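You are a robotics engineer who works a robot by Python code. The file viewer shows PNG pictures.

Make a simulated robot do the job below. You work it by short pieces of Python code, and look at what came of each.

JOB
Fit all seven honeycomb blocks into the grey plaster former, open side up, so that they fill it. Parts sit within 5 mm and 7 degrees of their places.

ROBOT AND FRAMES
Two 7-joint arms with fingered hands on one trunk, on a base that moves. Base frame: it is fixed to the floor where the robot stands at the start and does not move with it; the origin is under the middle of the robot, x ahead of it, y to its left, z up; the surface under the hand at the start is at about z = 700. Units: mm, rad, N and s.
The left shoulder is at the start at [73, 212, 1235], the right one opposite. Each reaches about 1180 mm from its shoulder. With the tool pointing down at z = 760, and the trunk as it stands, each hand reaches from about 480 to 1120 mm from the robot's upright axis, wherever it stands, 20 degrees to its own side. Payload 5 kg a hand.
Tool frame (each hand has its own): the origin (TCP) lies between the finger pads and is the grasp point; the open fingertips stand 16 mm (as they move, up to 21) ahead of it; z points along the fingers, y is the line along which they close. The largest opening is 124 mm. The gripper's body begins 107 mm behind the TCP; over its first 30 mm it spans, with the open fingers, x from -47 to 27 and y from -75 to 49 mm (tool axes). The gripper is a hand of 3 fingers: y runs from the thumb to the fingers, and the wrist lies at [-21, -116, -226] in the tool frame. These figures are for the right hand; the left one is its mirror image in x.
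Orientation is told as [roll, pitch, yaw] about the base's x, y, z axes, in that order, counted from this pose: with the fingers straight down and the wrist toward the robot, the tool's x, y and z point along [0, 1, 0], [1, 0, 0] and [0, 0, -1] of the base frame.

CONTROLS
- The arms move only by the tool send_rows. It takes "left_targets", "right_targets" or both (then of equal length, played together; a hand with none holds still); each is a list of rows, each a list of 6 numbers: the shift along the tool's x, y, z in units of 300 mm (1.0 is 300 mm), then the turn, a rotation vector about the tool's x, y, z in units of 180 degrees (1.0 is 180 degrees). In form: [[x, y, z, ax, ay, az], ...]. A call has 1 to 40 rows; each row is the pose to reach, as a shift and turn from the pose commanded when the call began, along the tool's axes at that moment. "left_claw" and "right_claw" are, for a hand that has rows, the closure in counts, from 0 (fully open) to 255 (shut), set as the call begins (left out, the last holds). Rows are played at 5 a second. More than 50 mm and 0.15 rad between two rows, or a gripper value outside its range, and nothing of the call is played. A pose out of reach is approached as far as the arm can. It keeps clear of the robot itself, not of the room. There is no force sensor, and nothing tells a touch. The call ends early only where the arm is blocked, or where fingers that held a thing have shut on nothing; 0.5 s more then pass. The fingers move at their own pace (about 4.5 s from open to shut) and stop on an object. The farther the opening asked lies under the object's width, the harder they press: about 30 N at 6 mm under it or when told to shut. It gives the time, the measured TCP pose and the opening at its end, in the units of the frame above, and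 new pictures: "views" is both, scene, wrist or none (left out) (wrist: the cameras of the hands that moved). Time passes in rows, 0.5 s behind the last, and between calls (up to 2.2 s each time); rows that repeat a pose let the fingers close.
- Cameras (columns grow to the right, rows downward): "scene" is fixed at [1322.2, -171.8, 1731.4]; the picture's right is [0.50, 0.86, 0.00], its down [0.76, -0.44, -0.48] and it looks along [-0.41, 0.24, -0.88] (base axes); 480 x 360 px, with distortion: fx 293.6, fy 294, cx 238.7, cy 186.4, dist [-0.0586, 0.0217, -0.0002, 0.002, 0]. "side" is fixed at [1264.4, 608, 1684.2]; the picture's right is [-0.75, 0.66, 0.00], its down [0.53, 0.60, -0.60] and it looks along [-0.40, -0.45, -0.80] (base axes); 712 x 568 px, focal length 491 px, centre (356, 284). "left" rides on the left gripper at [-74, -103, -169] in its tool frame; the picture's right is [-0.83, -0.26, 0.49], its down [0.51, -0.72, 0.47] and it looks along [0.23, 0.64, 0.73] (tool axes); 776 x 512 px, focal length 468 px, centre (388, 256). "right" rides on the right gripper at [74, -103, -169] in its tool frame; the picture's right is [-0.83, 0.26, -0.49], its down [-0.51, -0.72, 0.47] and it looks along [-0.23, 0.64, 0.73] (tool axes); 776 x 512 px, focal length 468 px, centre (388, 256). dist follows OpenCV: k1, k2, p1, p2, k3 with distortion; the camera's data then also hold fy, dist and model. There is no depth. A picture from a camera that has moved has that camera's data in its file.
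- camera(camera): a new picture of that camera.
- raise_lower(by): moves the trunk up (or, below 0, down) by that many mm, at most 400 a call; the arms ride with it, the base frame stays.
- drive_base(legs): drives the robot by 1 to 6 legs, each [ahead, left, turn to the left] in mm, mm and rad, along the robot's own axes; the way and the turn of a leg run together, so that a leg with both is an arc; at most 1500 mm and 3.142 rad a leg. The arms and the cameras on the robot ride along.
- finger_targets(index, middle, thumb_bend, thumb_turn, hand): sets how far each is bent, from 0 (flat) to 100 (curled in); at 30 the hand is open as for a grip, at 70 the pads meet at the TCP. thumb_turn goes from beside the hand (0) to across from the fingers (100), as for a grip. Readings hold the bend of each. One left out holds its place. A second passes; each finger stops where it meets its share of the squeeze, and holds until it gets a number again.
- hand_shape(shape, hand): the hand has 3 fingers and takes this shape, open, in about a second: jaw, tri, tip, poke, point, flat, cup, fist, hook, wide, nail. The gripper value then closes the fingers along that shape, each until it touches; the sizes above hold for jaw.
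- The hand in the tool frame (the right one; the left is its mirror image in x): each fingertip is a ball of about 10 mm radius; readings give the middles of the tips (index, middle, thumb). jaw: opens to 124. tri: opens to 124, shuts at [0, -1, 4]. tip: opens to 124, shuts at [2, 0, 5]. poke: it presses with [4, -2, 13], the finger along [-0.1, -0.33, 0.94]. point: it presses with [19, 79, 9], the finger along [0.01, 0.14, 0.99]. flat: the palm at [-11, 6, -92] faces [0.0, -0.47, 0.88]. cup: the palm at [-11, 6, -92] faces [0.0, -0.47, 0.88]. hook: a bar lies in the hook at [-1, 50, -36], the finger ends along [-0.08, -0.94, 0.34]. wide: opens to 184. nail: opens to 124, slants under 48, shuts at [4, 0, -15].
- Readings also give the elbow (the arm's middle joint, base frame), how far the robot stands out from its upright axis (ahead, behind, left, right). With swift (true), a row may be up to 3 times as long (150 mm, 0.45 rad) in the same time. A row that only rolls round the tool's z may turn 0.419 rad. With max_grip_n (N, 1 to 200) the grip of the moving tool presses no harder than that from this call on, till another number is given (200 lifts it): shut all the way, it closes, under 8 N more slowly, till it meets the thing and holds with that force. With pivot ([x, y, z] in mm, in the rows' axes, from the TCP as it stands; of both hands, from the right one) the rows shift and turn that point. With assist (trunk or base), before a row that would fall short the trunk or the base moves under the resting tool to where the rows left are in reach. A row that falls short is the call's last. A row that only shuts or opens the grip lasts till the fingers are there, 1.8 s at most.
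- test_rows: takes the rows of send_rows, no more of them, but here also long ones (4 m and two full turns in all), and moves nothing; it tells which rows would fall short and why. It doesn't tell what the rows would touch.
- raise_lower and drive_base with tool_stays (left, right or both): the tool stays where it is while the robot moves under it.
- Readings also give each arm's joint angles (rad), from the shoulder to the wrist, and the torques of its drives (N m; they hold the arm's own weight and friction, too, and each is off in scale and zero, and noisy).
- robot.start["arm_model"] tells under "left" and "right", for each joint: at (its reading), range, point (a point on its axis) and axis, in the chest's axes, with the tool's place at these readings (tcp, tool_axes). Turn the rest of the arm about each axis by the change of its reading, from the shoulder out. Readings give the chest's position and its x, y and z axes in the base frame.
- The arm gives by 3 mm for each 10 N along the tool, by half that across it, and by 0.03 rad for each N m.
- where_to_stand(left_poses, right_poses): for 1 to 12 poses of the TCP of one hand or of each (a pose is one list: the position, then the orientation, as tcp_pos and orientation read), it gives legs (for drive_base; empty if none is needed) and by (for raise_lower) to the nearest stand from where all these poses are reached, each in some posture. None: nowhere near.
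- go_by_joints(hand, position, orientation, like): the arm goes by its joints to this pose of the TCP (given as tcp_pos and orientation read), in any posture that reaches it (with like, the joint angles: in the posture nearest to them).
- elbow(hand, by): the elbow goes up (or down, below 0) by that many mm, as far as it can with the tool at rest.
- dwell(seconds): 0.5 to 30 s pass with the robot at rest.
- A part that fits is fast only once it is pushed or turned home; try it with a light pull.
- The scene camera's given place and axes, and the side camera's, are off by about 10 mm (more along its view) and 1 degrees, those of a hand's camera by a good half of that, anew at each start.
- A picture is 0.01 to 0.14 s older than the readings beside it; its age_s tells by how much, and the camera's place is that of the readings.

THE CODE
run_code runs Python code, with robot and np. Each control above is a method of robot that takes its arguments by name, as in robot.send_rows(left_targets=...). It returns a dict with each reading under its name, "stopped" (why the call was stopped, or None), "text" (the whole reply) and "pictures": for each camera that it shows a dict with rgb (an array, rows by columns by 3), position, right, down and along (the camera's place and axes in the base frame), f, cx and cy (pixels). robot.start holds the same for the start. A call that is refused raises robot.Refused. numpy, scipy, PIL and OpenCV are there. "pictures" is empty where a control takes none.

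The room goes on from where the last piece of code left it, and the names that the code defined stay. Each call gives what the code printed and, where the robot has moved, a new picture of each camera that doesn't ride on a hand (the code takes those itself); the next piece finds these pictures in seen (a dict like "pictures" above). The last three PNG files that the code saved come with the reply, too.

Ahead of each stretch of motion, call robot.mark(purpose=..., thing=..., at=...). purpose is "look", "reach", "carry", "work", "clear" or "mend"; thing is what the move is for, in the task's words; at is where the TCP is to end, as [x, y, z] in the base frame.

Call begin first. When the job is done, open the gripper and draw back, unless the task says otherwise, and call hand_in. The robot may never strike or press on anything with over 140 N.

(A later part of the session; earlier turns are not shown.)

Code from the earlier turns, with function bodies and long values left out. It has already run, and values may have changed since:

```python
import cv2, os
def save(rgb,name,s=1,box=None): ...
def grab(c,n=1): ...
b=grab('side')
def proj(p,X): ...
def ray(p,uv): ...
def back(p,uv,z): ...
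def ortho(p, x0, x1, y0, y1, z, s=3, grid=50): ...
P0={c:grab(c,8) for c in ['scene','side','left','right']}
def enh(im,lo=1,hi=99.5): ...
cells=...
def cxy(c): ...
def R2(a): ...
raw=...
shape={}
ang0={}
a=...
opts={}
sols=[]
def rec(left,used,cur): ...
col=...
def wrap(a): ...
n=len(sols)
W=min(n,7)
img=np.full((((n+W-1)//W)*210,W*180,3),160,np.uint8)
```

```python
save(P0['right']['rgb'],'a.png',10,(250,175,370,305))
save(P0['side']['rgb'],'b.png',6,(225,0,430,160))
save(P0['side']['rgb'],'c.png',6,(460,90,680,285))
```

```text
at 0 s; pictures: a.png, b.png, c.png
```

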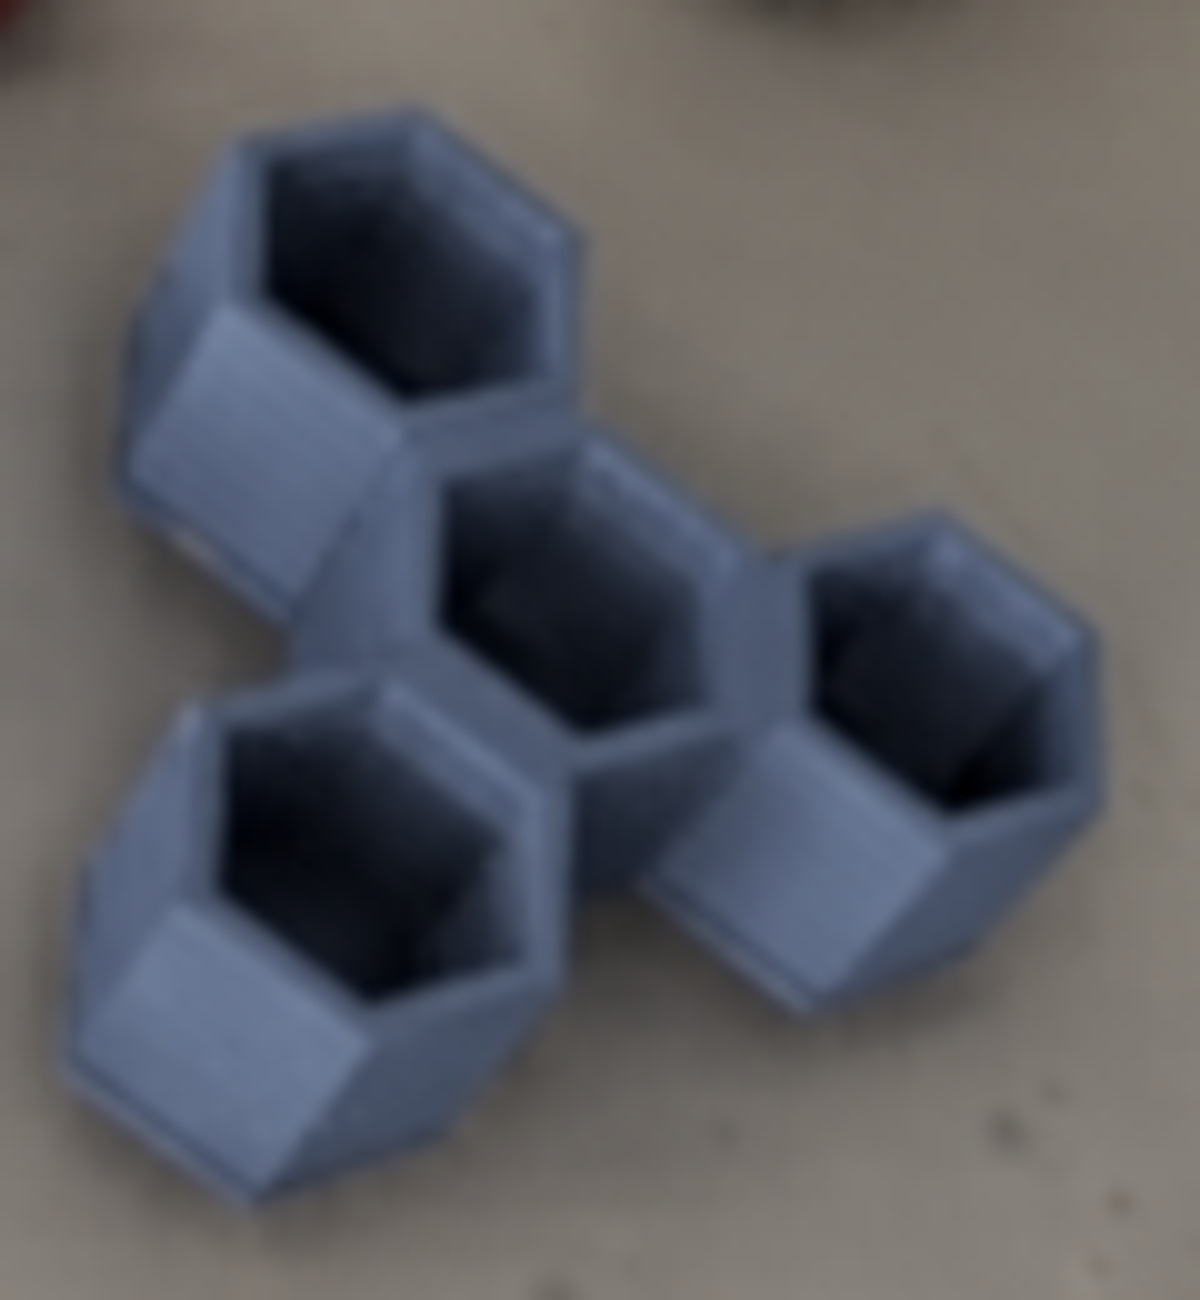

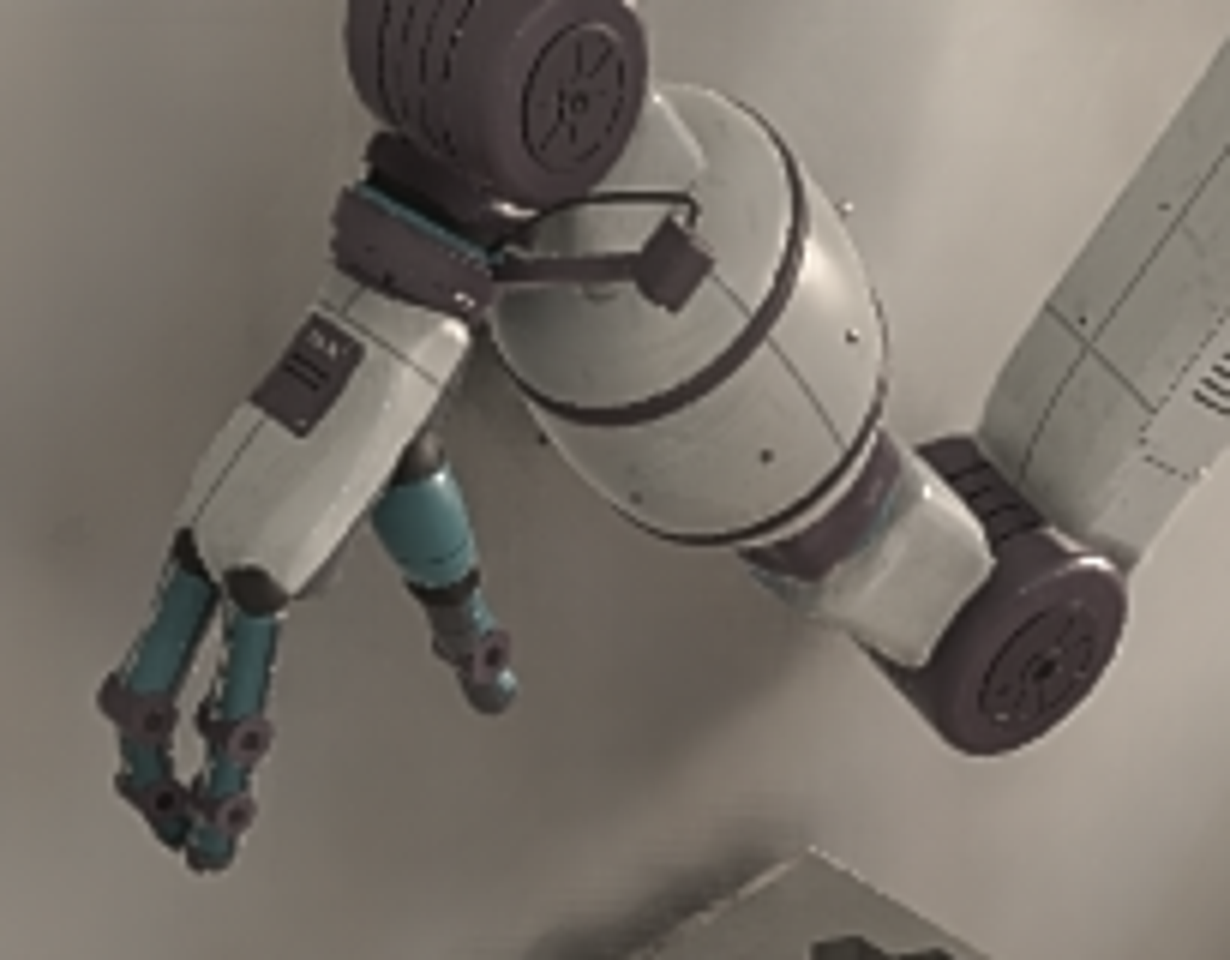

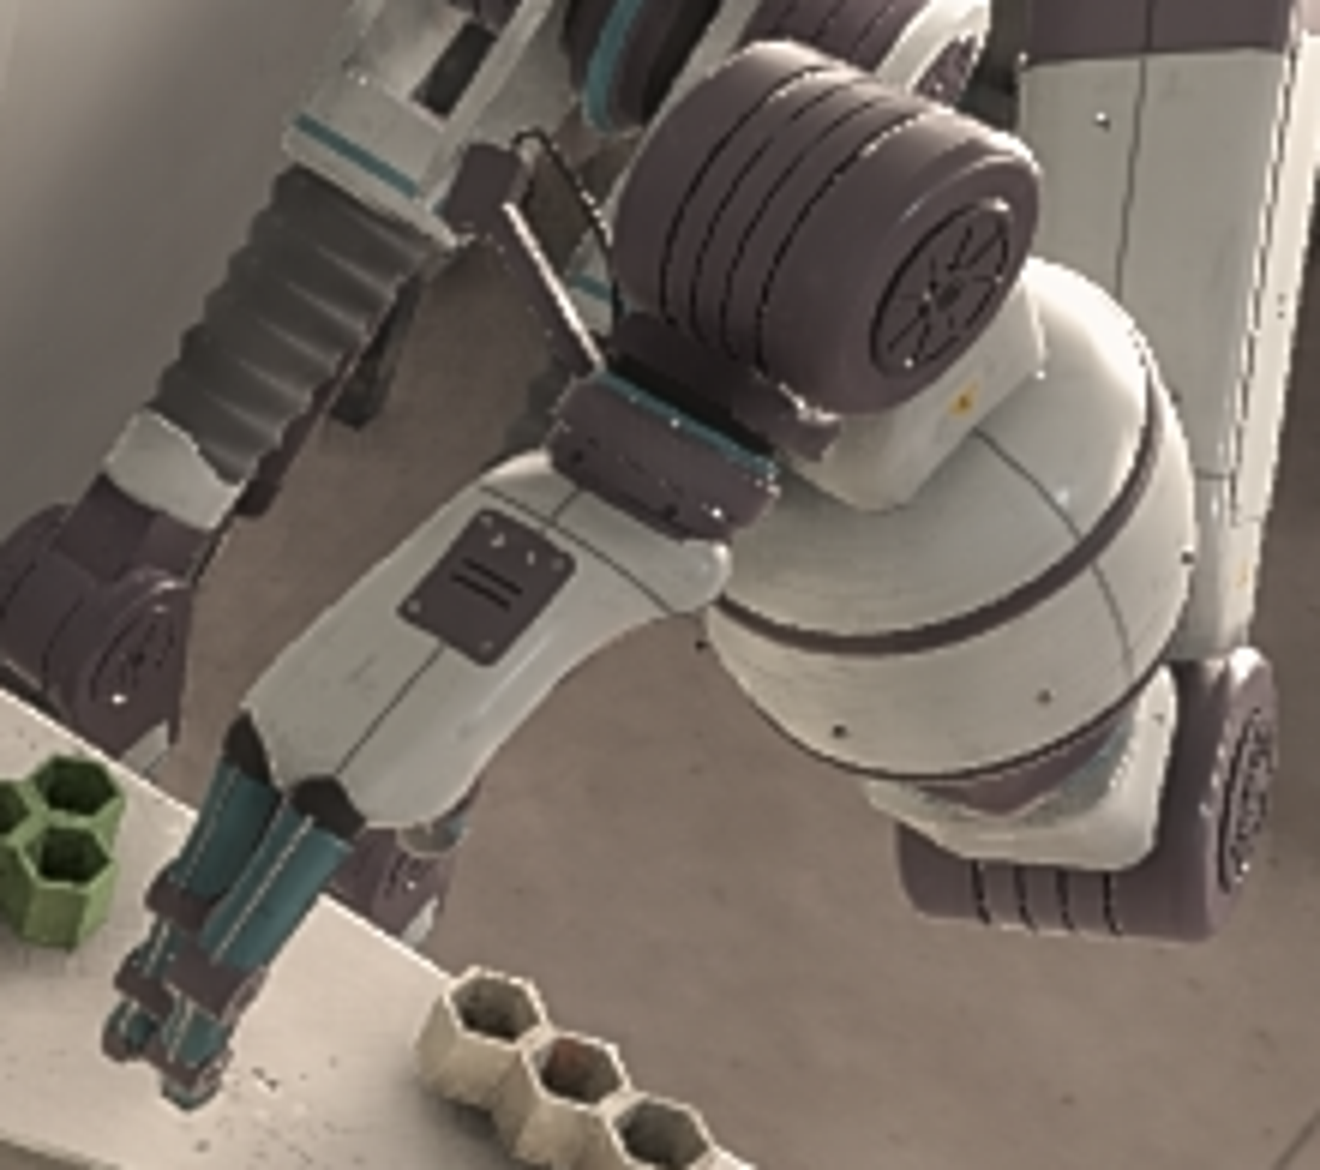

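```python
from scipy.optimize import least_squares
from scipy.spatial.transform import Rotation as Rot
def corr(p,d):
    # d: 3 shift, 3 rotvec in camera axes (right, down, along)
    Rm=np.stack([p['right'],p['down'],p['along']],1)
    U,_,Vt=np.linalg.svd(Rm);Rm=U@Vt
    q=dict(p);q['position']=p['position']+Rm@d[:3]
    Rn=Rm@Rot.from_rotvec(d[3:6]).as_matrix()
    q['right'],q['down'],q['along']=Rn.T
    return q
def o2uv(c,z,s,x1,y1,uv): return proj(P0[c],[x1-uv[1]/s,y1-uv[0]/s,z])
obs=[]
sd={'yellow':[(1122,104),(1070,104),(1044,151),(1071,199)],'blue':[(1096,391),(1089,442),(1054,358),(1144,371)],'brown':[(883,262),(856,308),(881,354),(855,401)],'orange':[(150,236),(152,288),(155,341),(111,369)],'black':[(783,883),(805,930),(828,978),(850,1027)],'green':[(625,993),(677,987),(657,1037)]}
sc={'yellow':[(1059,89),(1008,88),(983,133),(1008,179)],'blue':[(1031,366),(1023,417),(990,334),(1079,347)],'brown':[(827,243),(799,287),(822,332),(794,378)],'orange':[None,None,(108,325),(65,354)],'black':[(719,848),(742,894),(764,940),(787,987)],'green':[(568,956),(619,948),(598,997)],'white':[(248,1035),(299,1037),(350,1040)]}
rt={'yellow':[(671,157),(578,159),(533,241),(581,322)],'blue':[(624,660),(611,753),(551,603),(711,625)],'brown':[(253,442),(204,520),(250,602),(201,682)]}
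for c,D,a in [('side',sd,(700,1.2,1250,650)),('scene',sc,(700,1.2,1250,650)),('right',rt,(740,2.2,1250,60))]:
    for k,v in D.items():
        for i,uv in enumerate(v):
            if uv: obs.append((c,('cell',k,i),o2uv(c,*a,uv)))
for i,uv in enumerate([(660,1137),(577,1073),(497,1008)]): obs.append(('side',('cell','white',i),np.array([460+(uv[0]+.5)/6-.5,90+(uv[1]+.5)/6-.5])))
# former vertices: (cell, angle deg)
for i,uv in enumerate([(125,264),(138,412),(150,560),(161,710),(172,860),(185,1010)]): obs.append(('side',('f',(0,2*i),90),o2uv('side',722,3.5,710,-80,uv)))
for i,uv in enumerate([(805,215),(818,365),(828,515),(838,668)]): obs.append(('side',('f',(4,2*i),-90),o2uv('side',722,3.5,710,-80,uv)))
obs.append(('side',('f',(3,9),-90),o2uv('side',722,3.5,710,-80,(728,900))))
for i,uv in enumerate([(105,198),(115,345),(127,492),(137,638),(147,785),(157,930)]): obs.append(('scene',('f',(0,2*i),90),o2uv('scene',722,3.5,720,-60,uv)))
obs.append(('scene',('f',(2,0),30),o2uv('scene',722,3.5,720,-60,(388,117))));obs.append(('scene',('f',(2,0),-30),o2uv('scene',722,3.5,720,-60,(476,112))))
for f,uv in [(((2,0),30),(550,1266)),(((2,0),-30),(603,1262)),(((0,0),-30),(447,1275))]: obs.append(('right',('f',)+f,o2uv('right',740,2.2,1250,60,uv)))
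# table corners
obs.append(('side',('pt',0),o2uv('side',700,1.2,1250,650,(1176,15))));obs.append(('scene',('pt',0),o2uv('scene',700,1.2,1250,650,(1154,-1))));obs.append(('right',('pt',0),o2uv('right',740,2.2,1250,60,(823,131))))
# fingertips
st=robot.start
def Rtool(o): return Rot.from_euler('xyz',o).as_matrix()@np.array([[0,1,0],[1,0,0],[0,0,-1.]])
def tips(r,h): return np.array(r[h+'_tcp_pos'])+np.array(r[h+'_fingertips'])@Rtool(r[h+'_orientation']).T
tr,tl=tips(st,'right'),tips(st,'left')
obs.append(('side',('fix',tr[2]),np.array([225+490/6-.4,692/6-.4])));obs.append(('side',('fix',tr[0]),np.array([225+210/6-.4,848/6-.4])))
obs.append(('side',('fix',tl[1]),np.array([460+188/6-.4,90+1083/6-.4])));obs.append(('side',('fix',tl[0]),np.array([460+130/6-.4,90+1035/6-.4])))
obs.append(('right',('fix',tr[0]),np.array([626,355])/1.5));obs.append(('right',('fix',tr[1]),np.array([678,389])/1.5))
obs.append(('scene',('fix',tl[2]),np.array([762,224])/3))
names=list(shape)
def unpack(v):
    cam={c:v[6*i:6*i+6] for i,c in enumerate(['scene','side','right'])}
    pose={k:v[18+3*i:21+3*i] for i,k in enumerate(names+['former'])}
    return cam,pose,v[42:]
def res(v):
    cam,pose,g=unpack(v);pit,zt,zf,z0,px,py=g
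    C={c:corr(P0[c],cam[c]) for c in cam};r=[]
    for c,f,uv in obs:
        w=1/0.4
        if f[0]=='cell': p=pose[f[1]];X=[*(p[:2]+R2(p[2])@shape[f[1]][f[2]]*pit),zt]
        elif f[0]=='f': p=pose['former'];a=np.radians(f[2]);X=[*(p[:2]+R2(p[2])@(cxy(f[1])*pit+(pit/2+.5)/.866*np.array([np.cos(a),np.sin(a)]))),zf]
        elif f[0]=='pt': X=[px,py,z0];w=1
        else: X=f[1];w=1 if c!='right' else .4
        r+=list((proj(C[c],X)-uv)*w)
    for c in cam:
        s=.55 if c=='right' else 1
        r+=list(cam[c][:3]/(8*s))+list(cam[c][3:]/(0.013*s))
    r.append((z0-700)/3)
    return np.array(r)
v0=np.concatenate([np.zeros(18)]+[[*raw[k][0],ang0[k]] for k in names]+[[640,-130,0.07],[42,740,722,700,1230,-320]])
S=least_squares(res,v0,x_scale='jac');cam,pose,g=unpack(S.x)
np.set_printoptions(precision=3,suppress=True,linewidth=160)
print(cam,pose,g,np.sqrt(np.mean(S.fun**2)));print(S.fun[-45:].round(1))
print(np.sqrt(np.diag(np.linalg.inv(S.jac.T@S.jac))))
C0={c:corr(P0[c],cam[c]) for c in cam}
save(P0['side']['rgb'],'a.png',2)
```

```text
{'scene': array([ -8.646,  -5.677, -11.772,  -0.003,  -0.008,  -0.003]), 'side': array([ 2.141, -6.659,  3.353, -0.01 , -0.008, -0.003]), 'right': array([-0.703, -0.146,  7.078,  0.002,  0.   ,  0.003])} {'orange': array([1066.189,  527.49 ,   -3.083]), 'brown': array([1049.546,  -57.125,    2.596]), 'yellow': array([1176.609, -245.171,    1.587]), 'blue': array([ 950.696, -223.838,    3.   ]), 'black': array([560.222,  24.272,  -2.695]), 'green': array([471.811, 148.003,  -1.446]), 'white': array([409.236, 405.452,  -1.64 ]), 'former': array([ 654.482, -132.12 ,    0.079])} [  41.65   740.787  728.377  699.313 1247.493 -326.774] 0.6292935221158452
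[-0.6  0.4 -0.1  0.1  1.1 -0.6  0.4  0.1  0.4 -0.   0.5 -0.1 -0.3 -0.9 -0.   0.5  0.1  0.2 -0.1  0.3 -0.5  0.1  0.5 -0.1 -1.1  0.6 -1.1 -0.7 -1.5 -0.2 -0.6
 -0.3  0.3 -0.8  0.4 -0.8 -0.6 -0.2 -0.2 -0.   1.6  0.3  0.   0.4 -0.2]
[3.835 4.073 2.868 0.003 0.003 0.003 3.396 2.832 3.165 0.003 0.003 0.002 1.214 1.168 1.457 0.003 0.003 0.003 2.155 1.934 0.008 1.412 1.351 0.005 1.825 1.663
 0.007 1.312 1.234 0.006 1.532 1.499 0.011 1.873 1.6   0.025 2.493 1.948 0.019 1.196 1.167 0.004 0.143 1.601 1.838 2.068 2.545 2.356]
at 0 s; pictures: a.png
```

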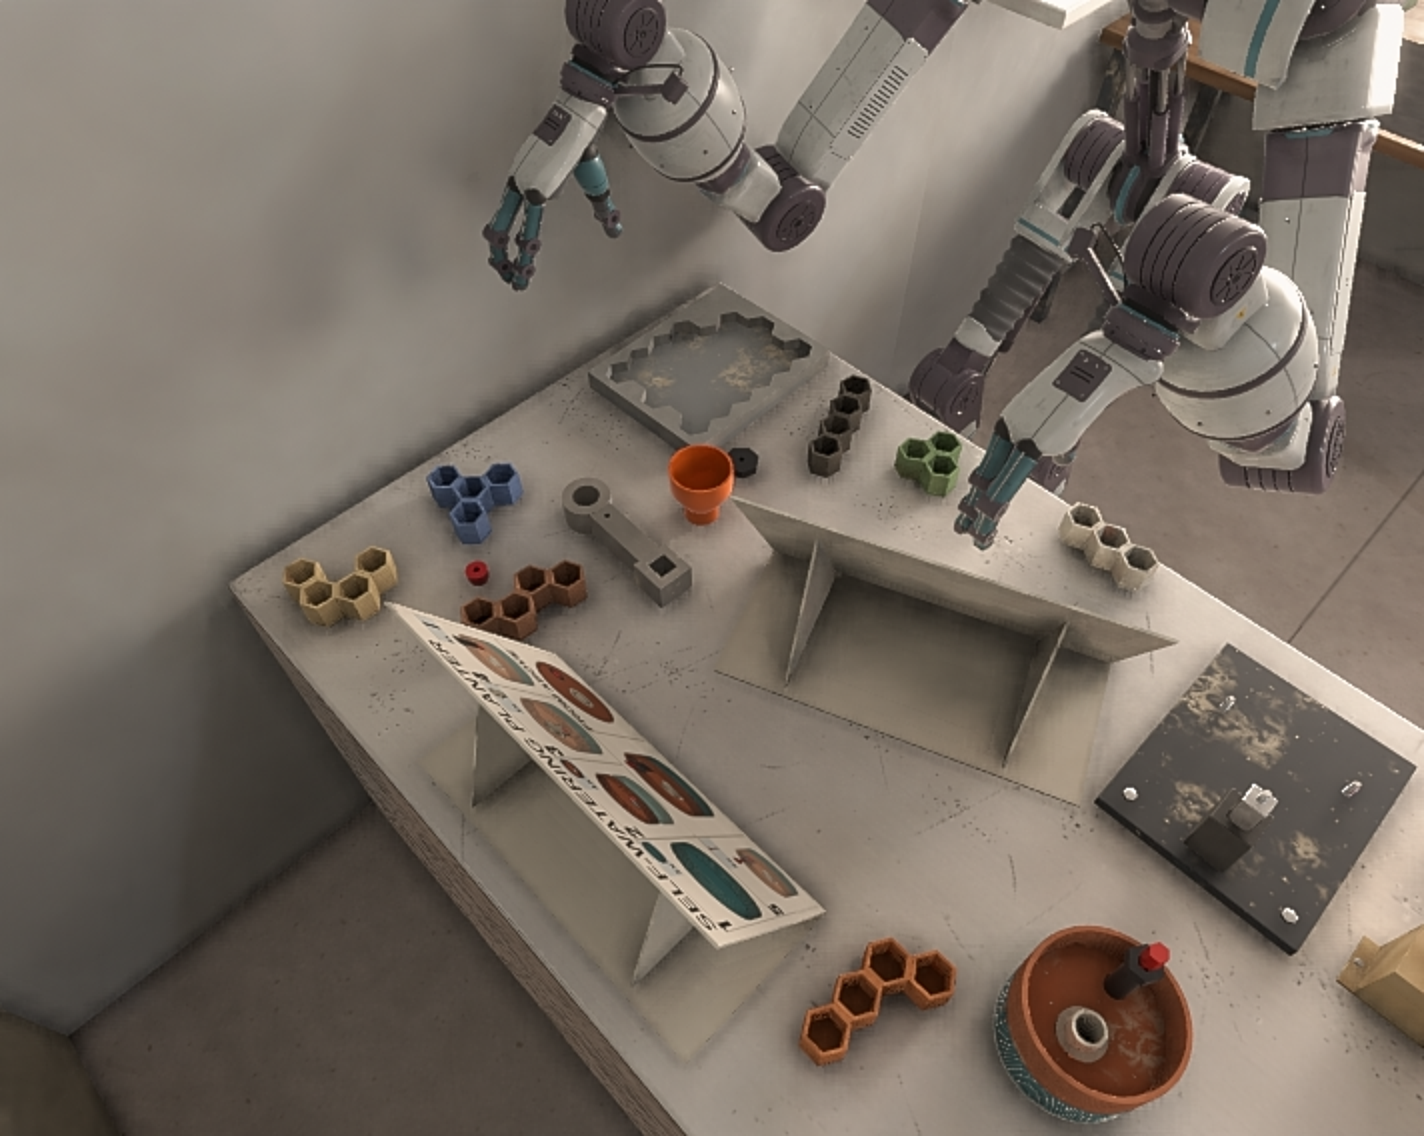

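```python
def tri(*obs):
    A=np.zeros((3,3));b=np.zeros(3)
    for p,uv in obs:
        d=ray(p,uv);d/=np.linalg.norm(d);M=np.eye(3)-np.outer(d,d);A+=M;b+=M@p['position']
    X=np.linalg.solve(A,b)
    return X,[ (proj(p,X)-uv).round(1) for p,uv in obs]
A=np.array
print('wall',back(C0['side'],A([[72,1034],[365,805]])/2,0), back(C0['right'],A([[590,182],[720,2]])/1.5,0),back(C0['scene'],A([[250,130],[572,1078]])/3,0))
for n,a,b in [('card1 topR',(735,497),(770,435)),('card1 topL',(1180,641),(945,218)),('card2 topR',(386,603),(838,727)),('card2 topL',(718,948),(1160,514)),('card2 botR',(552,651),(745,694)),('funnel',(701,467),(600,517)),('pin',(1156,953),(1099,326)),('pot',(1100,1010),(1102,378)),('arm',(586,495),(578,633))]:
    print(n,tri((C0['side'],A(a)/2),(C0['scene'],A(b)/3)))
print('card1 botR',back(C0['scene'],A([670,495])/3,702),'card2 botL',back(C0['side'],A([826,911])/2,702))
print('table near',back(C0['side'],A([[720,283],[1424,738]])/2,700))
print('red',back(C0['scene'],A([[673,347],[632,755]])/3,712))
print(robot.test_rows(right_targets=[[0,-0.6,0.74,0,0,0]])['text'])
print(robot.test_rows(right_targets=[[0.2,1.38,0.76,0,0,0]]))
```

```text
wall [[1812.797 -315.611    0.   ]
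 [1271.655 -349.697    0.   ]] [[2275.774 -375.362    0.   ]
 [3897.236 -550.665    0.   ]] [[-1594.705  -235.107     0.   ]
 [ 1257.565  -444.829     0.   ]]
card1 topR (array([843.237, 154.38 , 965.197]), [array([-1.1,  1.4]), array([-0.5, -0.9])])
card1 topL (array([665.028, 528.162, 967.349]), [array([-0.8,  0.9]), array([-0.2, -0.5])])
card2 topR (array([1155.636,   37.262,  961.586]), [array([-0.5,  0.5]), array([-0.3, -0.4])])
card2 topL (array([1131.784,  456.864,  962.081]), [array([-1.7,  1.9]), array([-0.7, -0.9])])
card2 botR (array([1011.048,   30.116,  713.637]), [array([-0.7,  0.7]), array([-0.3, -0.6])])
funnel (array([735.617, -23.304, 783.687]), [array([-0.6,  0.8]), array([-0.3, -0.6])])
pin (array([851.604, 671.583, 867.024]), [array([-0.7,  0.8]), array([-0.2, -0.4])])
pot (array([892.822, 672.668, 801.609]), [array([-0.3,  0.4]), array([-0.1, -0.2])])
arm (array([ 848.555, -114.717,  739.95 ]), [array([-0.2,  0.2]), array([-0.1, -0.2])])
card1 botR [706.073  90.925 702.   ] card2 botL [977.944 447.449 702.   ]
table near [[ 405.539 -359.325  700.   ]
 [ 348.893  748.04   700.   ]]
red [[ 477.054  220.234  712.   ]
 [1011.737 -125.749  712.   ]]
every row is in reach
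right fingertips at the last pose, as now bent (base frame): [[628.0, -257.0, 743.0], [629.0, -282.0, 742.0], [485.0, -266.0, 745.0]]
{'stopped': None, 'text': 'right hand would fall short: row 1 (row 1: the arm is stretched; short by 80.0 mm and 0.0 rad; the last pose is in reach with the trunk moved by -250.0 mm; with assist the robot looks for a place from which the rows are in reach)\nright fingertips at the last pose, as now bent (base frame): [[1222.0, -197.0, 737.0], [1223.0, -222.0, 736.0], [1079.0, -206.0, 739.0]]', 'right hand would fall short': 'row 1 (row 1: the arm is stretched; short by 80.0 mm and 0.0 rad; the last pose is in reach with the trunk moved by -250.0 mm; with assist the robot looks for a place from which the rows are in reach)', 'right fingertips at the last pose, as now bent (base frame)': [[1222.0, -197.0, 737.0], [1223.0, -222.0, 736.0], [1079.0, -206.0, 739.0]], 'pictures': {}}
at 0 s; pictures: scene, side
```

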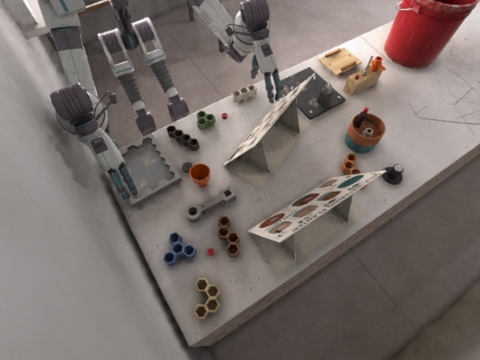

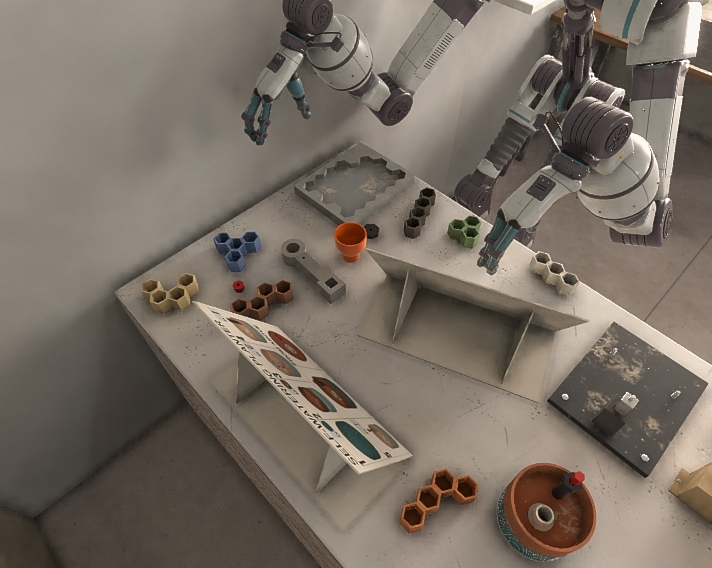

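```python
AM=st['arm_model']
def fk(h,q):
    m=AM[h];Rm=np.eye(3);t=np.zeros(3);pts=[];axs=[]
    for i in range(7):
        a=A(m['axis'][i]);p=A(m['point'][i])
        pts.append(Rm@p+t);axs.append(Rm@a)
        Ri=Rot.from_rotvec(a/np.linalg.norm(a)*(q[i]-m['at'][i])).as_matrix()
        t=t+Rm@(p-Ri@p);Rm=Rm@Ri
    return Rm@A(m['tcp'])+t,Rm@A(m['tool_axes']).T,A(pts),A(axs)
def chest(r): return A(r['chest position']),A(r['chest axes']).T
for n,a,b in [('rfoot',(945,380),(437,365)),('rknee',(1065,215),(372,205)),('rhip',(1095,145),(327,125))]:
    print(n,tri((C0['side'],A(a)/2),(C0['scene'],A(b)/3)))
cp,cR=chest(st)
for c,s,nm in [('side',2.5,'a.png'),('scene',4,'b.png')]:
    im=cv2.resize(P0[c]['rgb'],None,fx=s,fy=s,interpolation=cv2.INTER_CUBIC)
    for h in ['left','right']:
        _,_,pts,_=fk(h,st[h+'_joint angles']);pts=cp+pts@cR.T
        S_,E,W=pts[1],pts[3],pts[5]
        if c=='side':print(h,pts)
        for X,r in [(W,62),(W+(pts[4]-W)*.5,85),(W+(pts[4]-W)*.8,72),(W+(pts[4]-W)*1.1,55),(E,70),((E+S_)/2,65)]:
            uv=(proj(C0[c],X)+.5)*s;d=(X-C0[c]['position'])@C0[c]['along']
            cv2.circle(im,tuple(uv.astype(int)),int(r/d*C0[c]['f']*s),(255,255,0),1)
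    save(im[:int((300 if c=='side' else 220)*s),int((220 if c=='side' else 0)*s):int((712 if c=='side' else 320)*s)],nm)
print(robot.where_to_stand(right_poses=[[1003,524,738,0,0,1.62]]))
print(robot.where_to_stand(left_poses=[[1003,524,738,0,0,1.62]]))
print(robot.where_to_stand(right_poses=[[1158,-214,738,0,0,-1.0]]))
```

```text
rfoot (array([116.983, -94.655, 498.725]), [array([-0.3,  0.4]), array([-0.1, -0.3])])
rknee (array([-80.278, -78.399, 730.396]), [array([-3.1,  4.4]), array([-1.2, -3.1])])
rhip (array([-142.929,  -92.584,  835.584]), [array([-0.1,  0.2]), array([-0. , -0.1])])
left [[  71.94   128.5   1234.664]
 [  71.94   212.3   1234.664]
 [ 108.812  279.275 1113.189]
 [ 228.828  438.006  841.512]
 [ 335.755  417.906  938.468]
 [ 501.661  344.423 1177.791]
 [ 534.709  344.385 1133.862]]
right [[  71.94  -127.4   1234.664]
 [  71.94  -211.1   1234.664]
 [ 143.713 -240.248 1113.812]
 [ 341.98  -308.905  850.304]
 [ 451.033 -306.48   947.12 ]
 [ 620.331 -286.801 1194.317]
 [ 653.496 -286.725 1150.363]]
{'stopped': None, 'text': 'legs: [[75.0, 150.0, 0.0], [0.0, 0.0, 1.047]]\nby: -300.0', 'legs': [[75.0, 150.0, 0.0], [0.0, 0.0, 1.047]], 'by': -300.0, 'pictures': {}}
{'stopped': None, 'text': 'legs: [[75.0, 75.0, 0.0], [0.0, 0.0, -0.262]]\nby: -300.0', 'legs': [[75.0, 75.0, 0.0], [0.0, 0.0, -0.262]], 'by': -300.0, 'pictures': {}}
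{'stopped': None, 'text': 'legs: [[75.0, 0.0, 0.0], [0.0, 0.0, 0.524]]\nby: -400.0', 'legs': [[75.0, 0.0, 0.0], [0.0, 0.0, 0.524]], 'by': -400.0, 'pictures': {}}
at 0 s; pictures: scene, side, a.png, b.png
```

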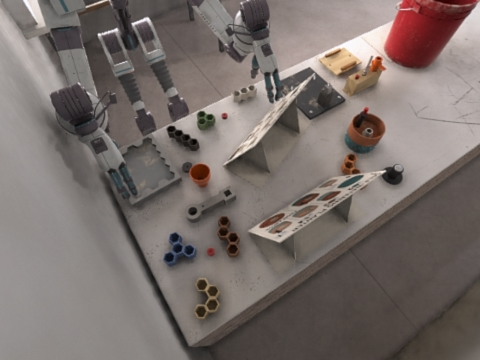

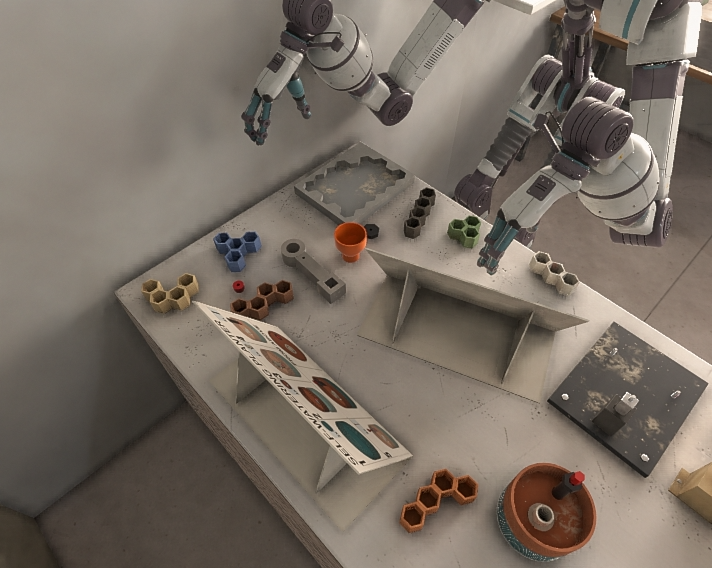

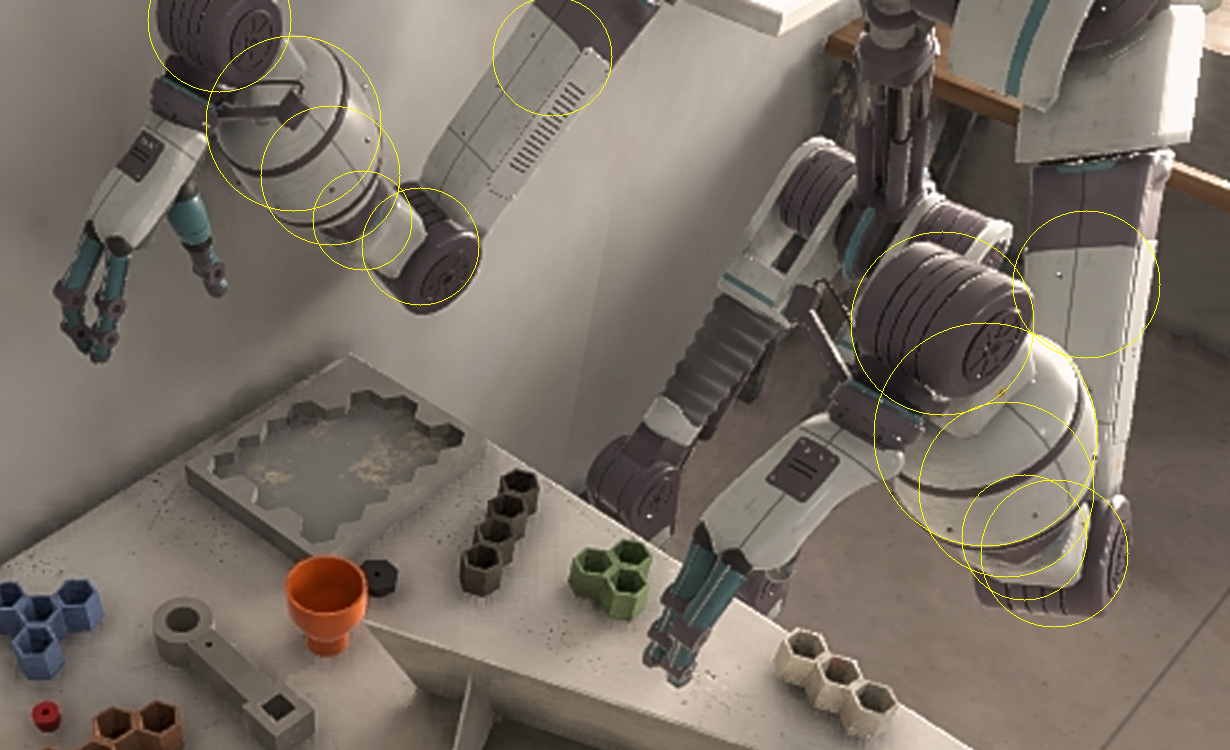

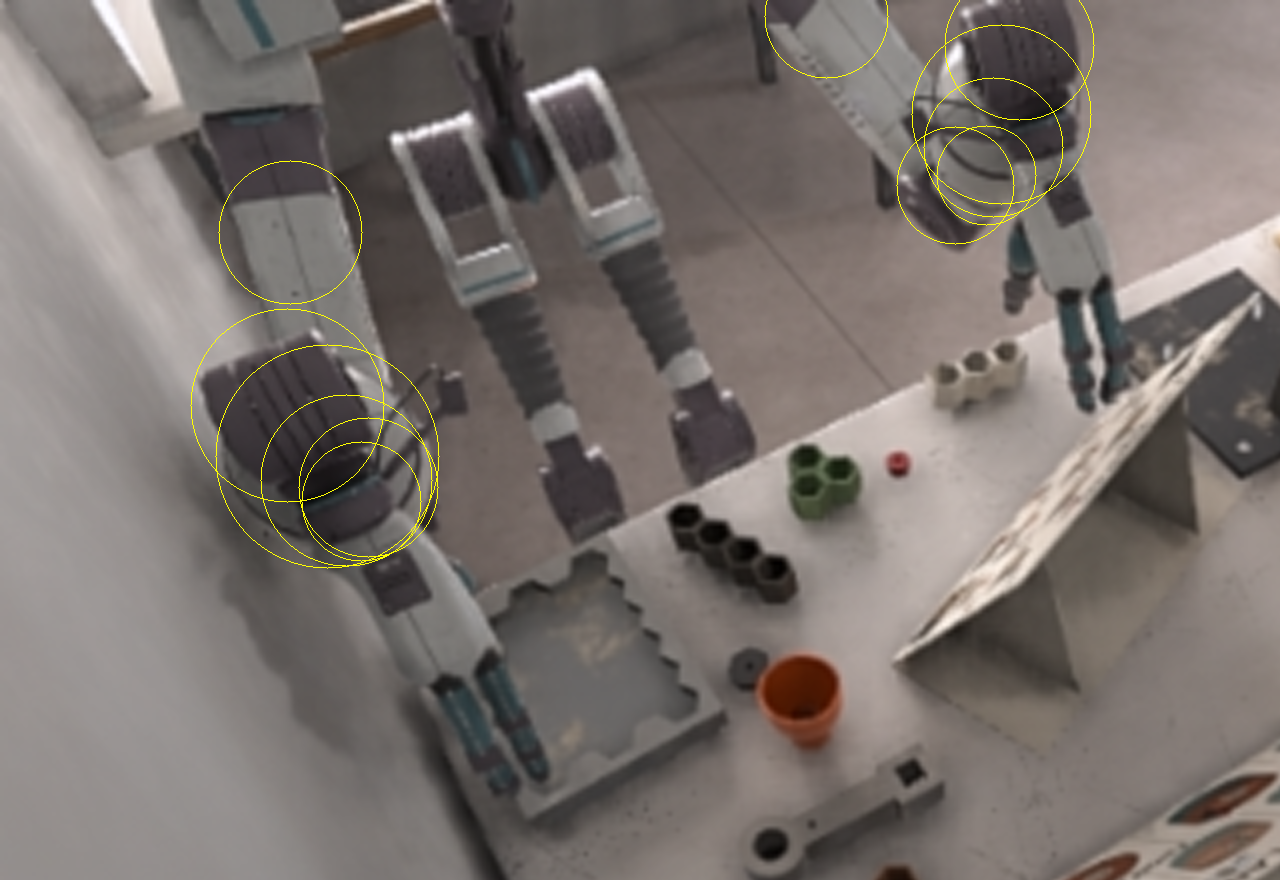

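```python
PIT=41.6
sol=sols[0]
def fpos(c,fp=None):
    fp=pose['former'] if fp is None else fp
    return fp[:2]+R2(fp[2])@cxy(c)*PIT
def target_pose(k,i,fp=None):
    fp=pose['former'] if fp is None else fp
    r,cc=opts[k][sol[k]][i];return A([*fpos(cc[0],fp),fp[2]+r*np.pi/3])
# grip: (option idx, thumb cell, index cell) in former lattice
grips={'black':(1,(-1,7),(1,7)),'yellow':(0,(2,10),(1,7)),'white':(1,(3,1),(5,1)),'brown':(0,(1,1),(3,1)),'orange':(0,(1,5),(3,5)),'green':(2,(3,7),(4,4)),'blue':(1,(1,5),(2,2))}
def grip_local(k,g=None):
    i,a,b=g or grips[k];T=target_pose(k,i);pa,pb=fpos(a),fpos(b);m=(pa+pb)/2;d=pb-pa
    return R2(-T[2])@(m-T[:2]),np.arctan2(d[1],d[0])-T[2]
def grip_at(k,ps,g=None):
    m,a=grip_local(k,g);return A([*(ps[:2]+R2(ps[2])@m),wrap(a+ps[2])])
for k in grips:
    a=grip_at(k,pose[k]);b=grip_at(k,target_pose(k,grips[k][0]));print(k,a[:2],np.degrees(a[2]).round(),b[:2],np.degrees(b[2]).round())
def Rz(a): return Rot.from_rotvec([0,0,a]).as_matrix()
def chest_at(b): return A([b[0],b[1],0])+Rz(b[2])@cp, Rz(b[2])@cR
def swivel(pts,h):
    S_,E,W=pts[1],pts[3],pts[5];u=(W-S_)/np.linalg.norm(W-S_);dn=A([0,0,-1.]);dn=dn-u*(dn@u);dn/=np.linalg.norm(dn)
    out=np.cross(dn,u)*(1 if h=='right' else -1);e=E-S_
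    return np.arctan2(e@out,e@dn)
def ik(h,ch,pos,Rm,sw,q0=None):
    q0=A(st[h+'_joint angles']) if q0 is None else q0
    def f(q):
        t,R_,pts,_=fk(h,q);pts=ch[0]+pts@ch[1].T
        return np.r_[(ch[0]+ch[1]@t-pos)/300,Rot.from_matrix((ch[1]@R_)@Rm.T).as_rotvec(),wrap(swivel(pts,h)-sw)]
    s=least_squares(f,q0,max_nfev=60);pts=ch[0]+fk(h,s.x)[2]@ch[1].T
    rg=A(AM[h]['range']);mar=np.minimum(s.x-rg[:,0],rg[:,1]-s.x)
    return s.x,pts,mar,np.abs(s.fun).max()
def quad(a,b,c,d,n=30):
    u,v=np.meshgrid(np.linspace(0,1,n),np.linspace(0,1,n));u=u.reshape(-1,1);v=v.reshape(-1,1)
    return (A(a)*(1-u)+A(b)*u)*(1-v)+(A(d)*(1-u)+A(c)*u)*v
def cyl(x,y,r,z):
    t=np.linspace(0,6.28,30);return np.concatenate([np.stack([x+r*np.cos(t),y+r*np.sin(t),0*t+zz],1) for zz in np.linspace(700,z,8)])
print('bucket',back(C0['scene'],A([[1155,145],[1230,200],[1290,185]])/3,700),back(C0['scene'],A([[1330,25],[1230,0],[1430,12]])/3,980))
OB={'card1':quad((843,154,966),(665,528,966),(528,465,700),(706,91,700)),'card2':quad((1156,37,964),(1132,457,964),(978,447,700),(1003,30,700)),'funnel':cyl(736,-23,40,785),'pot':cyl(893,673,68,802),'pin':cyl(852,672,14,868)}
def spheres(pts,pos,Rm,h):
    S_,E,W=pts[1],pts[3],pts[5];m=1 if h=='right' else -1
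    L=[(W,62),(W+(pts[4]-W)*.5,85),(W+(pts[4]-W)*.8,72),(W+(pts[4]-W)*1.1,55),(E,72)]+[(E+(S_-E)*t,62) for t in (.2,.4,.6,.8)]
    for p,r in [((74,-103,-169),22),((-15,-65,-160),45),((-10,-25,-115),42),((-8,25,-80),35),((-3,50,-35),22),((5,-50,-75),22),((0,-45,-25),15)]: L.append((pos+Rm@(A(p)*[m,1,1]),r))
    return L
def clear(pts,pos,Rm,h):
    L=spheres(pts,pos,Rm,h)
    o={k:int(min(np.linalg.norm(v-c,axis=1).min()-r for c,r in L)) for k,v in OB.items()}
    o['wall']=int(min(c[1]-r-(-413+0.05*c[0]) for c,r in L))
    o['table']=int(min(np.hypot(max(0,388-0.05*c[1]-c[0]),max(0,c[2]-745))-r for c,r in L[:9]))
    return {k:v for k,v in o.items() if v<110}
def check(b,g,z=738,sws=(0,30,60),h='right'):
    for sw in sws:
        pos=A([g[0],g[1],z]);Rm=Rtool([0,0,g[2]])
        q,pts,mar,e=ik(h,chest_at(b),pos,Rm,np.radians(sw))
        print('  sw',sw,'z',z,q.round(2),'mar',mar.min().round(2),mar.argmin()+1,'err',e.round(3),'E',pts[3].round(),clear(pts,pos,Rm,h))
b=(0,250,0)
for k in grips:
    print(k,'place');check(b,grip_at(k,target_pose(k,grips[k][0])),800)
for k in ['black','green','blue','brown']:
    print(k,'pick');check(b,grip_at(k,pose[k]),738)
```

```text
black [503.936  -2.665] -64.0 [ 509.332 -143.554] -85.0
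yellow [1158.082 -214.273] -59.0 [ 482.472 -199.877] 35.0
white [407.805 384.701] -4.0 [ 645.063 -277.415] -85.0
brown [1013.529  -56.323] -1.0 [ 639.405 -205.584] -85.0
orange [1003.895  523.851] 93.0 [ 556.462 -212.118] -85.0
green [474.399 127.365] 7.0 [ 550.338 -266.808] -25.0
blue [ 937.862 -240.207] -38.0 [ 586.151 -191.71 ] -25.0
bucket [[ 476.493 1232.204  700.   ]
 [ 653.975 1242.782  700.   ]
 [ 678.475 1369.676  700.   ]] [[ 621.733 1295.773  980.   ]
 [ 497.804 1210.611  980.   ]
 [ 674.093 1461.019  980.   ]]
black place
  sw 0 z 800 [ 0.53  0.01  0.17  2.25 -0.7  -2.01  0.93] mar 0.0 6 err 0.0 E [130.  29. 759.] {'table': 76}
  sw 30 z 800 [ 0.51  0.46 -0.09  2.25 -0.23 -2.23  1.43] mar -0.22 6 err 0.0 E [ 121. -171.  806.] {'table': 104}
  sw 60 z 800 [ 0.67  0.9  -0.46  2.25  0.34 -2.2   2.05] mar -0.2 6 err 0.0 E [ 162. -326.  936.] {'wall': 7}
yellow place
  sw 0 z 800 [ 0.58  0.09  0.77  2.14  0.71 -2.02 -0.97] mar -0.01 6 err 0.0 E [143. -31. 765.] {'wall': 48, 'table': 105}
  sw 30 z 800 [ 0.29  0.44  0.57  2.14  1.02 -1.65 -0.66] mar 0.35 6 err 0.0 E [  24. -184.  812.] {'wall': 48}
  sw 60 z 800 [ 0.03  0.83  0.44  2.14  1.22 -1.22 -0.45] mar 0.37 4 err 0.0 E [ -34. -325.  941.] {'wall': 8}
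white place
  sw 0 z 800 [ 0.81  0.12  0.34  1.84 -0.6  -1.83  0.87] mar 0.18 6 err 0.0 E [258. -31. 798.] {'wall': 31, 'table': 38}
  sw 30 z 800 [ 0.74  0.51  0.02  1.84 -0.15 -1.99  1.29] mar 0.02 6 err 0.0 E [ 213. -197.  841.] {'wall': 31, 'table': 86}
  sw 60 z 800 [ 0.83  0.91 -0.39  1.84  0.33 -1.95  1.76] mar 0.05 6 err 0.0 E [ 209. -329.  959.] {'wall': 1}
brown place
  sw 0 z 800 [ 0.78  0.07  0.23  1.91 -0.65 -1.91  0.94] mar 0.1 6 err 0.0 E [245.  -3. 789.] {'wall': 103, 'table': 35}
  sw 30 z 800 [ 0.75  0.48 -0.09  1.91 -0.18 -2.09  1.38] mar -0.08 6 err 0.0 E [ 219. -179.  833.] {'wall': 103, 'table': 78}
  sw 60 z 800 [ 0.91  0.87 -0.52  1.91  0.35 -2.05  1.88] mar -0.04 6 err 0.0 E [ 233. -316.  955.] {'wall': 13}
orange place
  sw 0 z 800 [ 0.64  0.05  0.29  2.11 -0.64 -1.92  0.86] mar 0.08 6 err 0.0 E [181.   6. 768.] {'wall': 100, 'table': 59}
  sw 30 z 800 [ 0.57  0.48  0.02  2.11 -0.19 -2.12  1.34] mar -0.11 6 err 0.0 E [ 145. -182.  815.] {'wall': 100, 'table': 93}
  sw 60 z 800 [ 0.66  0.91 -0.33  2.11  0.32 -2.09  1.88] mar -0.08 6 err 0.0 E [ 159. -332.  943.] {'wall': 1}
green place
  sw 0 z 800 [ 0.59  0.08  0.64  2.15  0.12 -1.64 -0.15] mar 0.36 6 err 0.0 E [150. -20. 765.] {'wall': 64, 'table': 89}
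  sw 30 z 800 [ 0.35  0.46  0.42  2.15  0.35 -1.53  0.31] mar 0.36 4 err 0.0 E [  51. -187.  812.] {'wall': 64}
  sw 60 z 800 [ 0.17  0.88  0.26  2.15  0.51 -1.33  0.74] mar 0.36 4 err 0.0 E [  13. -336.  941.] {'wall': 4}
blue place
  sw 0 z 800 [ 0.58  0.05  0.46  2.17  0.01 -1.64 -0.01] mar 0.34 4 err 0.0 E [153.  -1. 763.] {'table': 75}
  sw 30 z 800 [ 0.43  0.47  0.22  2.17  0.25 -1.58  0.46] mar 0.34 4 err 0.0 E [  86. -185.  811.] {}
  sw 60 z 800 [ 0.37  0.91 -0.02  2.17  0.43 -1.42  0.91] mar 0.34 4 err 0.0 E [  76. -339.  940.] {'wall': -2}
black pick
  sw 0 z 738 [ 0.36  0.02 -0.15  2.27 -0.64 -1.86  0.99] mar 0.15 6 err 0.0 E [ 48.  35. 755.] {'table': 71}
  sw 30 z 738 [ 0.49  0.46 -0.44  2.27 -0.27 -2.07  1.47] mar -0.07 6 err 0.0 E [ 109. -158.  799.] {'table': 77}
  sw 60 z 738 [ 0.84  0.81 -0.91  2.27  0.21 -2.09  2.03] mar -0.08 6 err 0.0 E [ 216. -290.  916.] {'wall': 40}
green pick
  sw 0 z 738 [ 0.2   0.05 -0.17  2.4  -0.03 -1.47  0.05] mar 0.11 4 err 0.0 E [-28.  21. 766.] {}
  sw 30 z 738 [ 0.34  0.5  -0.45  2.4   0.06 -1.46  0.55] mar 0.11 4 err 0.0 E [  46. -176.  807.] {}
  sw 60 z 738 [ 0.73  0.87 -0.93  2.4   0.14 -1.41  1.06] mar 0.11 4 err 0.0 E [ 174. -307.  918.] {'wall': 25}
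blue pick
  sw 0 z 738 [ 1.21  0.19  0.21  1.02 -0.24 -1.17  0.4 ] mar 0.6 2 err 0.0 E [412. -61. 911.] {'funnel': 88, 'wall': 68, 'table': 93}
  sw 30 z 738 [ 1.22  0.44 -0.26  1.02  0.1  -1.19  0.69] mar 0.82 6 err 0.0 E [ 392. -156.  935.] {'wall': 68}
  sw 60 z 738 [ 1.36  0.65 -0.79  1.02  0.44 -1.12  0.96] mar 0.89 6 err 0.0 E [ 394. -229. 1002.] {'wall': 68}
brown pick
  sw 0 z 738 [ 1.35  0.1   0.09  0.8   0.08 -1.03 -0.13] mar 0.51 2 err 0.0 E [458. -14. 955.] {'card2': 66, 'funnel': 78}
  sw 30 z 738 [ 1.38  0.3  -0.41  0.8   0.43 -0.98  0.11] mar 0.7 2 err 0.0 E [454. -87. 974.] {'card2': 66, 'funnel': 87}
  sw 60 z 738 [ 1.51  0.45 -0.94  0.8   0.78 -0.86  0.32] mar 0.76 4 err 0.0 E [ 463. -142. 1024.] {'card2': 66}
at 0 s; pictures: none, as the robot has not moved
```

```python
print(back(C0['scene'],A([[573,62],[662,155],[160,150]])/3,0))
print(back(C0['side'],A([[1104,30],[1424,155]])/2,850),back(C0['scene'],A([[236,42],[330,10]])/3,850))
print(back(C0['side'],A([[1104,30],[1424,155]])/2,700),back(C0['scene'],A([[236,42],[330,10]])/3,700))
b=(-130,270,0)
cp_s=cp.copy();cp=cp_s+[-30,0,110]
check(b,grip_at('black',pose['black']),738,(0,20,40));check(b,grip_at('black',pose['black']),850,(0,20,40));check(b,grip_at('black',target_pose('black',1)),800,(0,20,40))
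cp=cp_s
```

```text
[[-1374.037   802.373     0.   ]
 [ -797.317   832.511     0.   ]
 [-1652.144  -511.433     0.   ]]
[[-438.284 -291.802  850.   ]
 [-469.722  266.97   850.   ]] [[-438.941 -165.413  850.   ]
 [-445.326   10.844  850.   ]]
[[-742.802 -452.612  700.   ]
 [-779.884  206.476  700.   ]] [[-733.647 -163.035  700.   ]
 [-741.103   42.78   700.   ]]
  sw 0 z 738 [ 0.59 -0.01 -0.06  1.74 -0.59 -1.58  1.1 ] mar 0.39 2 err 0.0 E [  2.  65. 873.] {}
  sw 20 z 738 [ 0.64  0.24 -0.31  1.74 -0.36 -1.71  1.34] mar 0.3 6 err 0.0 E [ 21. -47. 889.] {}
  sw 40 z 738 [ 0.76  0.48 -0.59  1.74 -0.1  -1.77  1.62] mar 0.24 6 err 0.0 E [  60. -143.  935.] {}
  sw 0 z 850 [ 0.67 -0.01 -0.06  1.92 -0.61 -1.79  0.96] mar 0.22 6 err 0.0 E [ 37.  67. 882.] {}
  sw 20 z 850 [ 0.72  0.26 -0.29  1.92 -0.34 -1.92  1.23] mar 0.09 6 err 0.0 E [ 55. -53. 901.] {}
  sw 40 z 850 [ 0.84  0.51 -0.55  1.92 -0.04 -1.98  1.54] mar 0.03 6 err 0.0 E [  90. -158.  955.] {}
  sw 0 z 800 [ 0.73  0.04  0.15  1.72 -0.64 -1.75  1.15] mar 0.26 6 err 0.0 E [ 62.  35. 890.] {}
  sw 20 z 800 [ 0.72  0.29 -0.09  1.72 -0.36 -1.88  1.4 ] mar 0.13 6 err 0.0 E [ 55. -75. 907.] {}
  sw 40 z 800 [ 0.78  0.54 -0.35  1.72 -0.05 -1.93  1.68] mar 0.07 6 err 0.0 E [  67. -176.  956.] {}
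at 0 s; pictures: none, as the robot has not moved
```

```python
robot.mark(purpose='reach',thing='black honeycomb block',at=[504,-3,735])
r=robot.drive_base(legs=[[-130,265,0]]);print(r['text'])
if not r['stopped']:
    r=robot.raise_lower(by=110);print(r['text'])
LOG=[st,r]
```

```text
t: 3.3
left_tcp_pos: [491.0, 585.7, 953.3]
left_orientation: [0.0, 0.0, -0.001]
left_finger_gap: 123.8
left_shape: jaw
left_bend: [30.0, 30.0, 30.0, 97.0]
left_fingertips: [[-9.2, 71.3, 4.2], [15.4, 71.5, 5.0], [-0.1, -72.4, 1.8]]
left_joint angles: [0.775, 0.485, 0.084, 2.274, 0.51, -1.88, 0.26]
left_joint torques: [24.33, 14.65, 6.97, 9.98, -0.07, 1.4, 0.01]
left_elbow: [98.8, 703.0, 841.7]
right_tcp_pos: [608.1, -3.3, 969.7]
right_orientation: [0.0, 0.0, -0.003]
right_finger_gap: 123.8
right_shape: jaw
right_bend: [30.0, 30.0, 30.0, 97.0]
right_fingertips: [[9.1, 71.0, 4.6], [-15.6, 72.1, 4.8], [0.2, -72.4, 1.5]]
right_joint angles: [1.016, 0.204, 0.023, 2.009, 0.218, -1.894, 0.07]
right_joint torques: [36.68, 3.78, 5.36, 11.64, 0.02, 1.46, -0.32]
right_elbow: [214.1, -47.1, 853.1]
trunk travel left (down, up): [-430.0, 134.0]
robot x, y, heading: [-130.4, 264.6, -0.002]
stands out: [832.0, 260.0, 523.0, 378.0]
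chest position: [-73.7, 263.9, 1244.6]
chest axes: [[0.8871, -0.0014, -0.4616], [0.0014, 1.0, -0.0003], [0.4616, -0.0004, 0.8871]]
t: 5.2
left_tcp_pos: [490.3, 585.0, 1061.9]
left_orientation: [-0.003, 0.001, -0.002]
left_finger_gap: 123.8
left_shape: jaw
left_bend: [30.0, 30.0, 30.0, 97.0]
left_fingertips: [[-9.2, 71.3, 4.2], [15.4, 71.5, 5.0], [-0.1, -72.4, 1.8]]
left_joint angles: [0.571, 0.597, -0.047, 2.15, 0.564, -1.745, 0.356]
left_joint torques: [26.34, 16.59, 9.88, 10.27, -0.18, 1.16, 0.14]
left_elbow: [70.5, 740.1, 998.5]
right_tcp_pos: [608.0, -4.1, 1076.5]
right_orientation: [-0.002, 0.004, -0.002]
right_finger_gap: 123.8
right_shape: jaw
right_bend: [30.0, 30.0, 30.0, 97.0]
right_fingertips: [[9.1, 71.0, 4.6], [-15.6, 72.1, 4.8], [0.2, -72.4, 1.5]]
right_joint angles: [0.803, 0.279, -0.066, 1.869, 0.279, -1.785, 0.145]
right_joint torques: [37.63, 4.86, 7.37, 11.53, 0.09, 1.31, -0.32]
right_elbow: [181.3, -77.3, 993.0]
trunk travel left (down, up): [-540.0, 24.0]
robot x, y, heading: [-130.4, 264.7, -0.002]
stands out: [833.0, 260.0, 569.0, 415.0]
chest position: [-123.4, 264.3, 1361.0]
chest axes: [[0.9768, -0.0015, -0.2143], [0.0015, 1.0, 0.0], [0.2143, -0.0003, 0.9768]]
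at 5 s; pictures: scene, side
```

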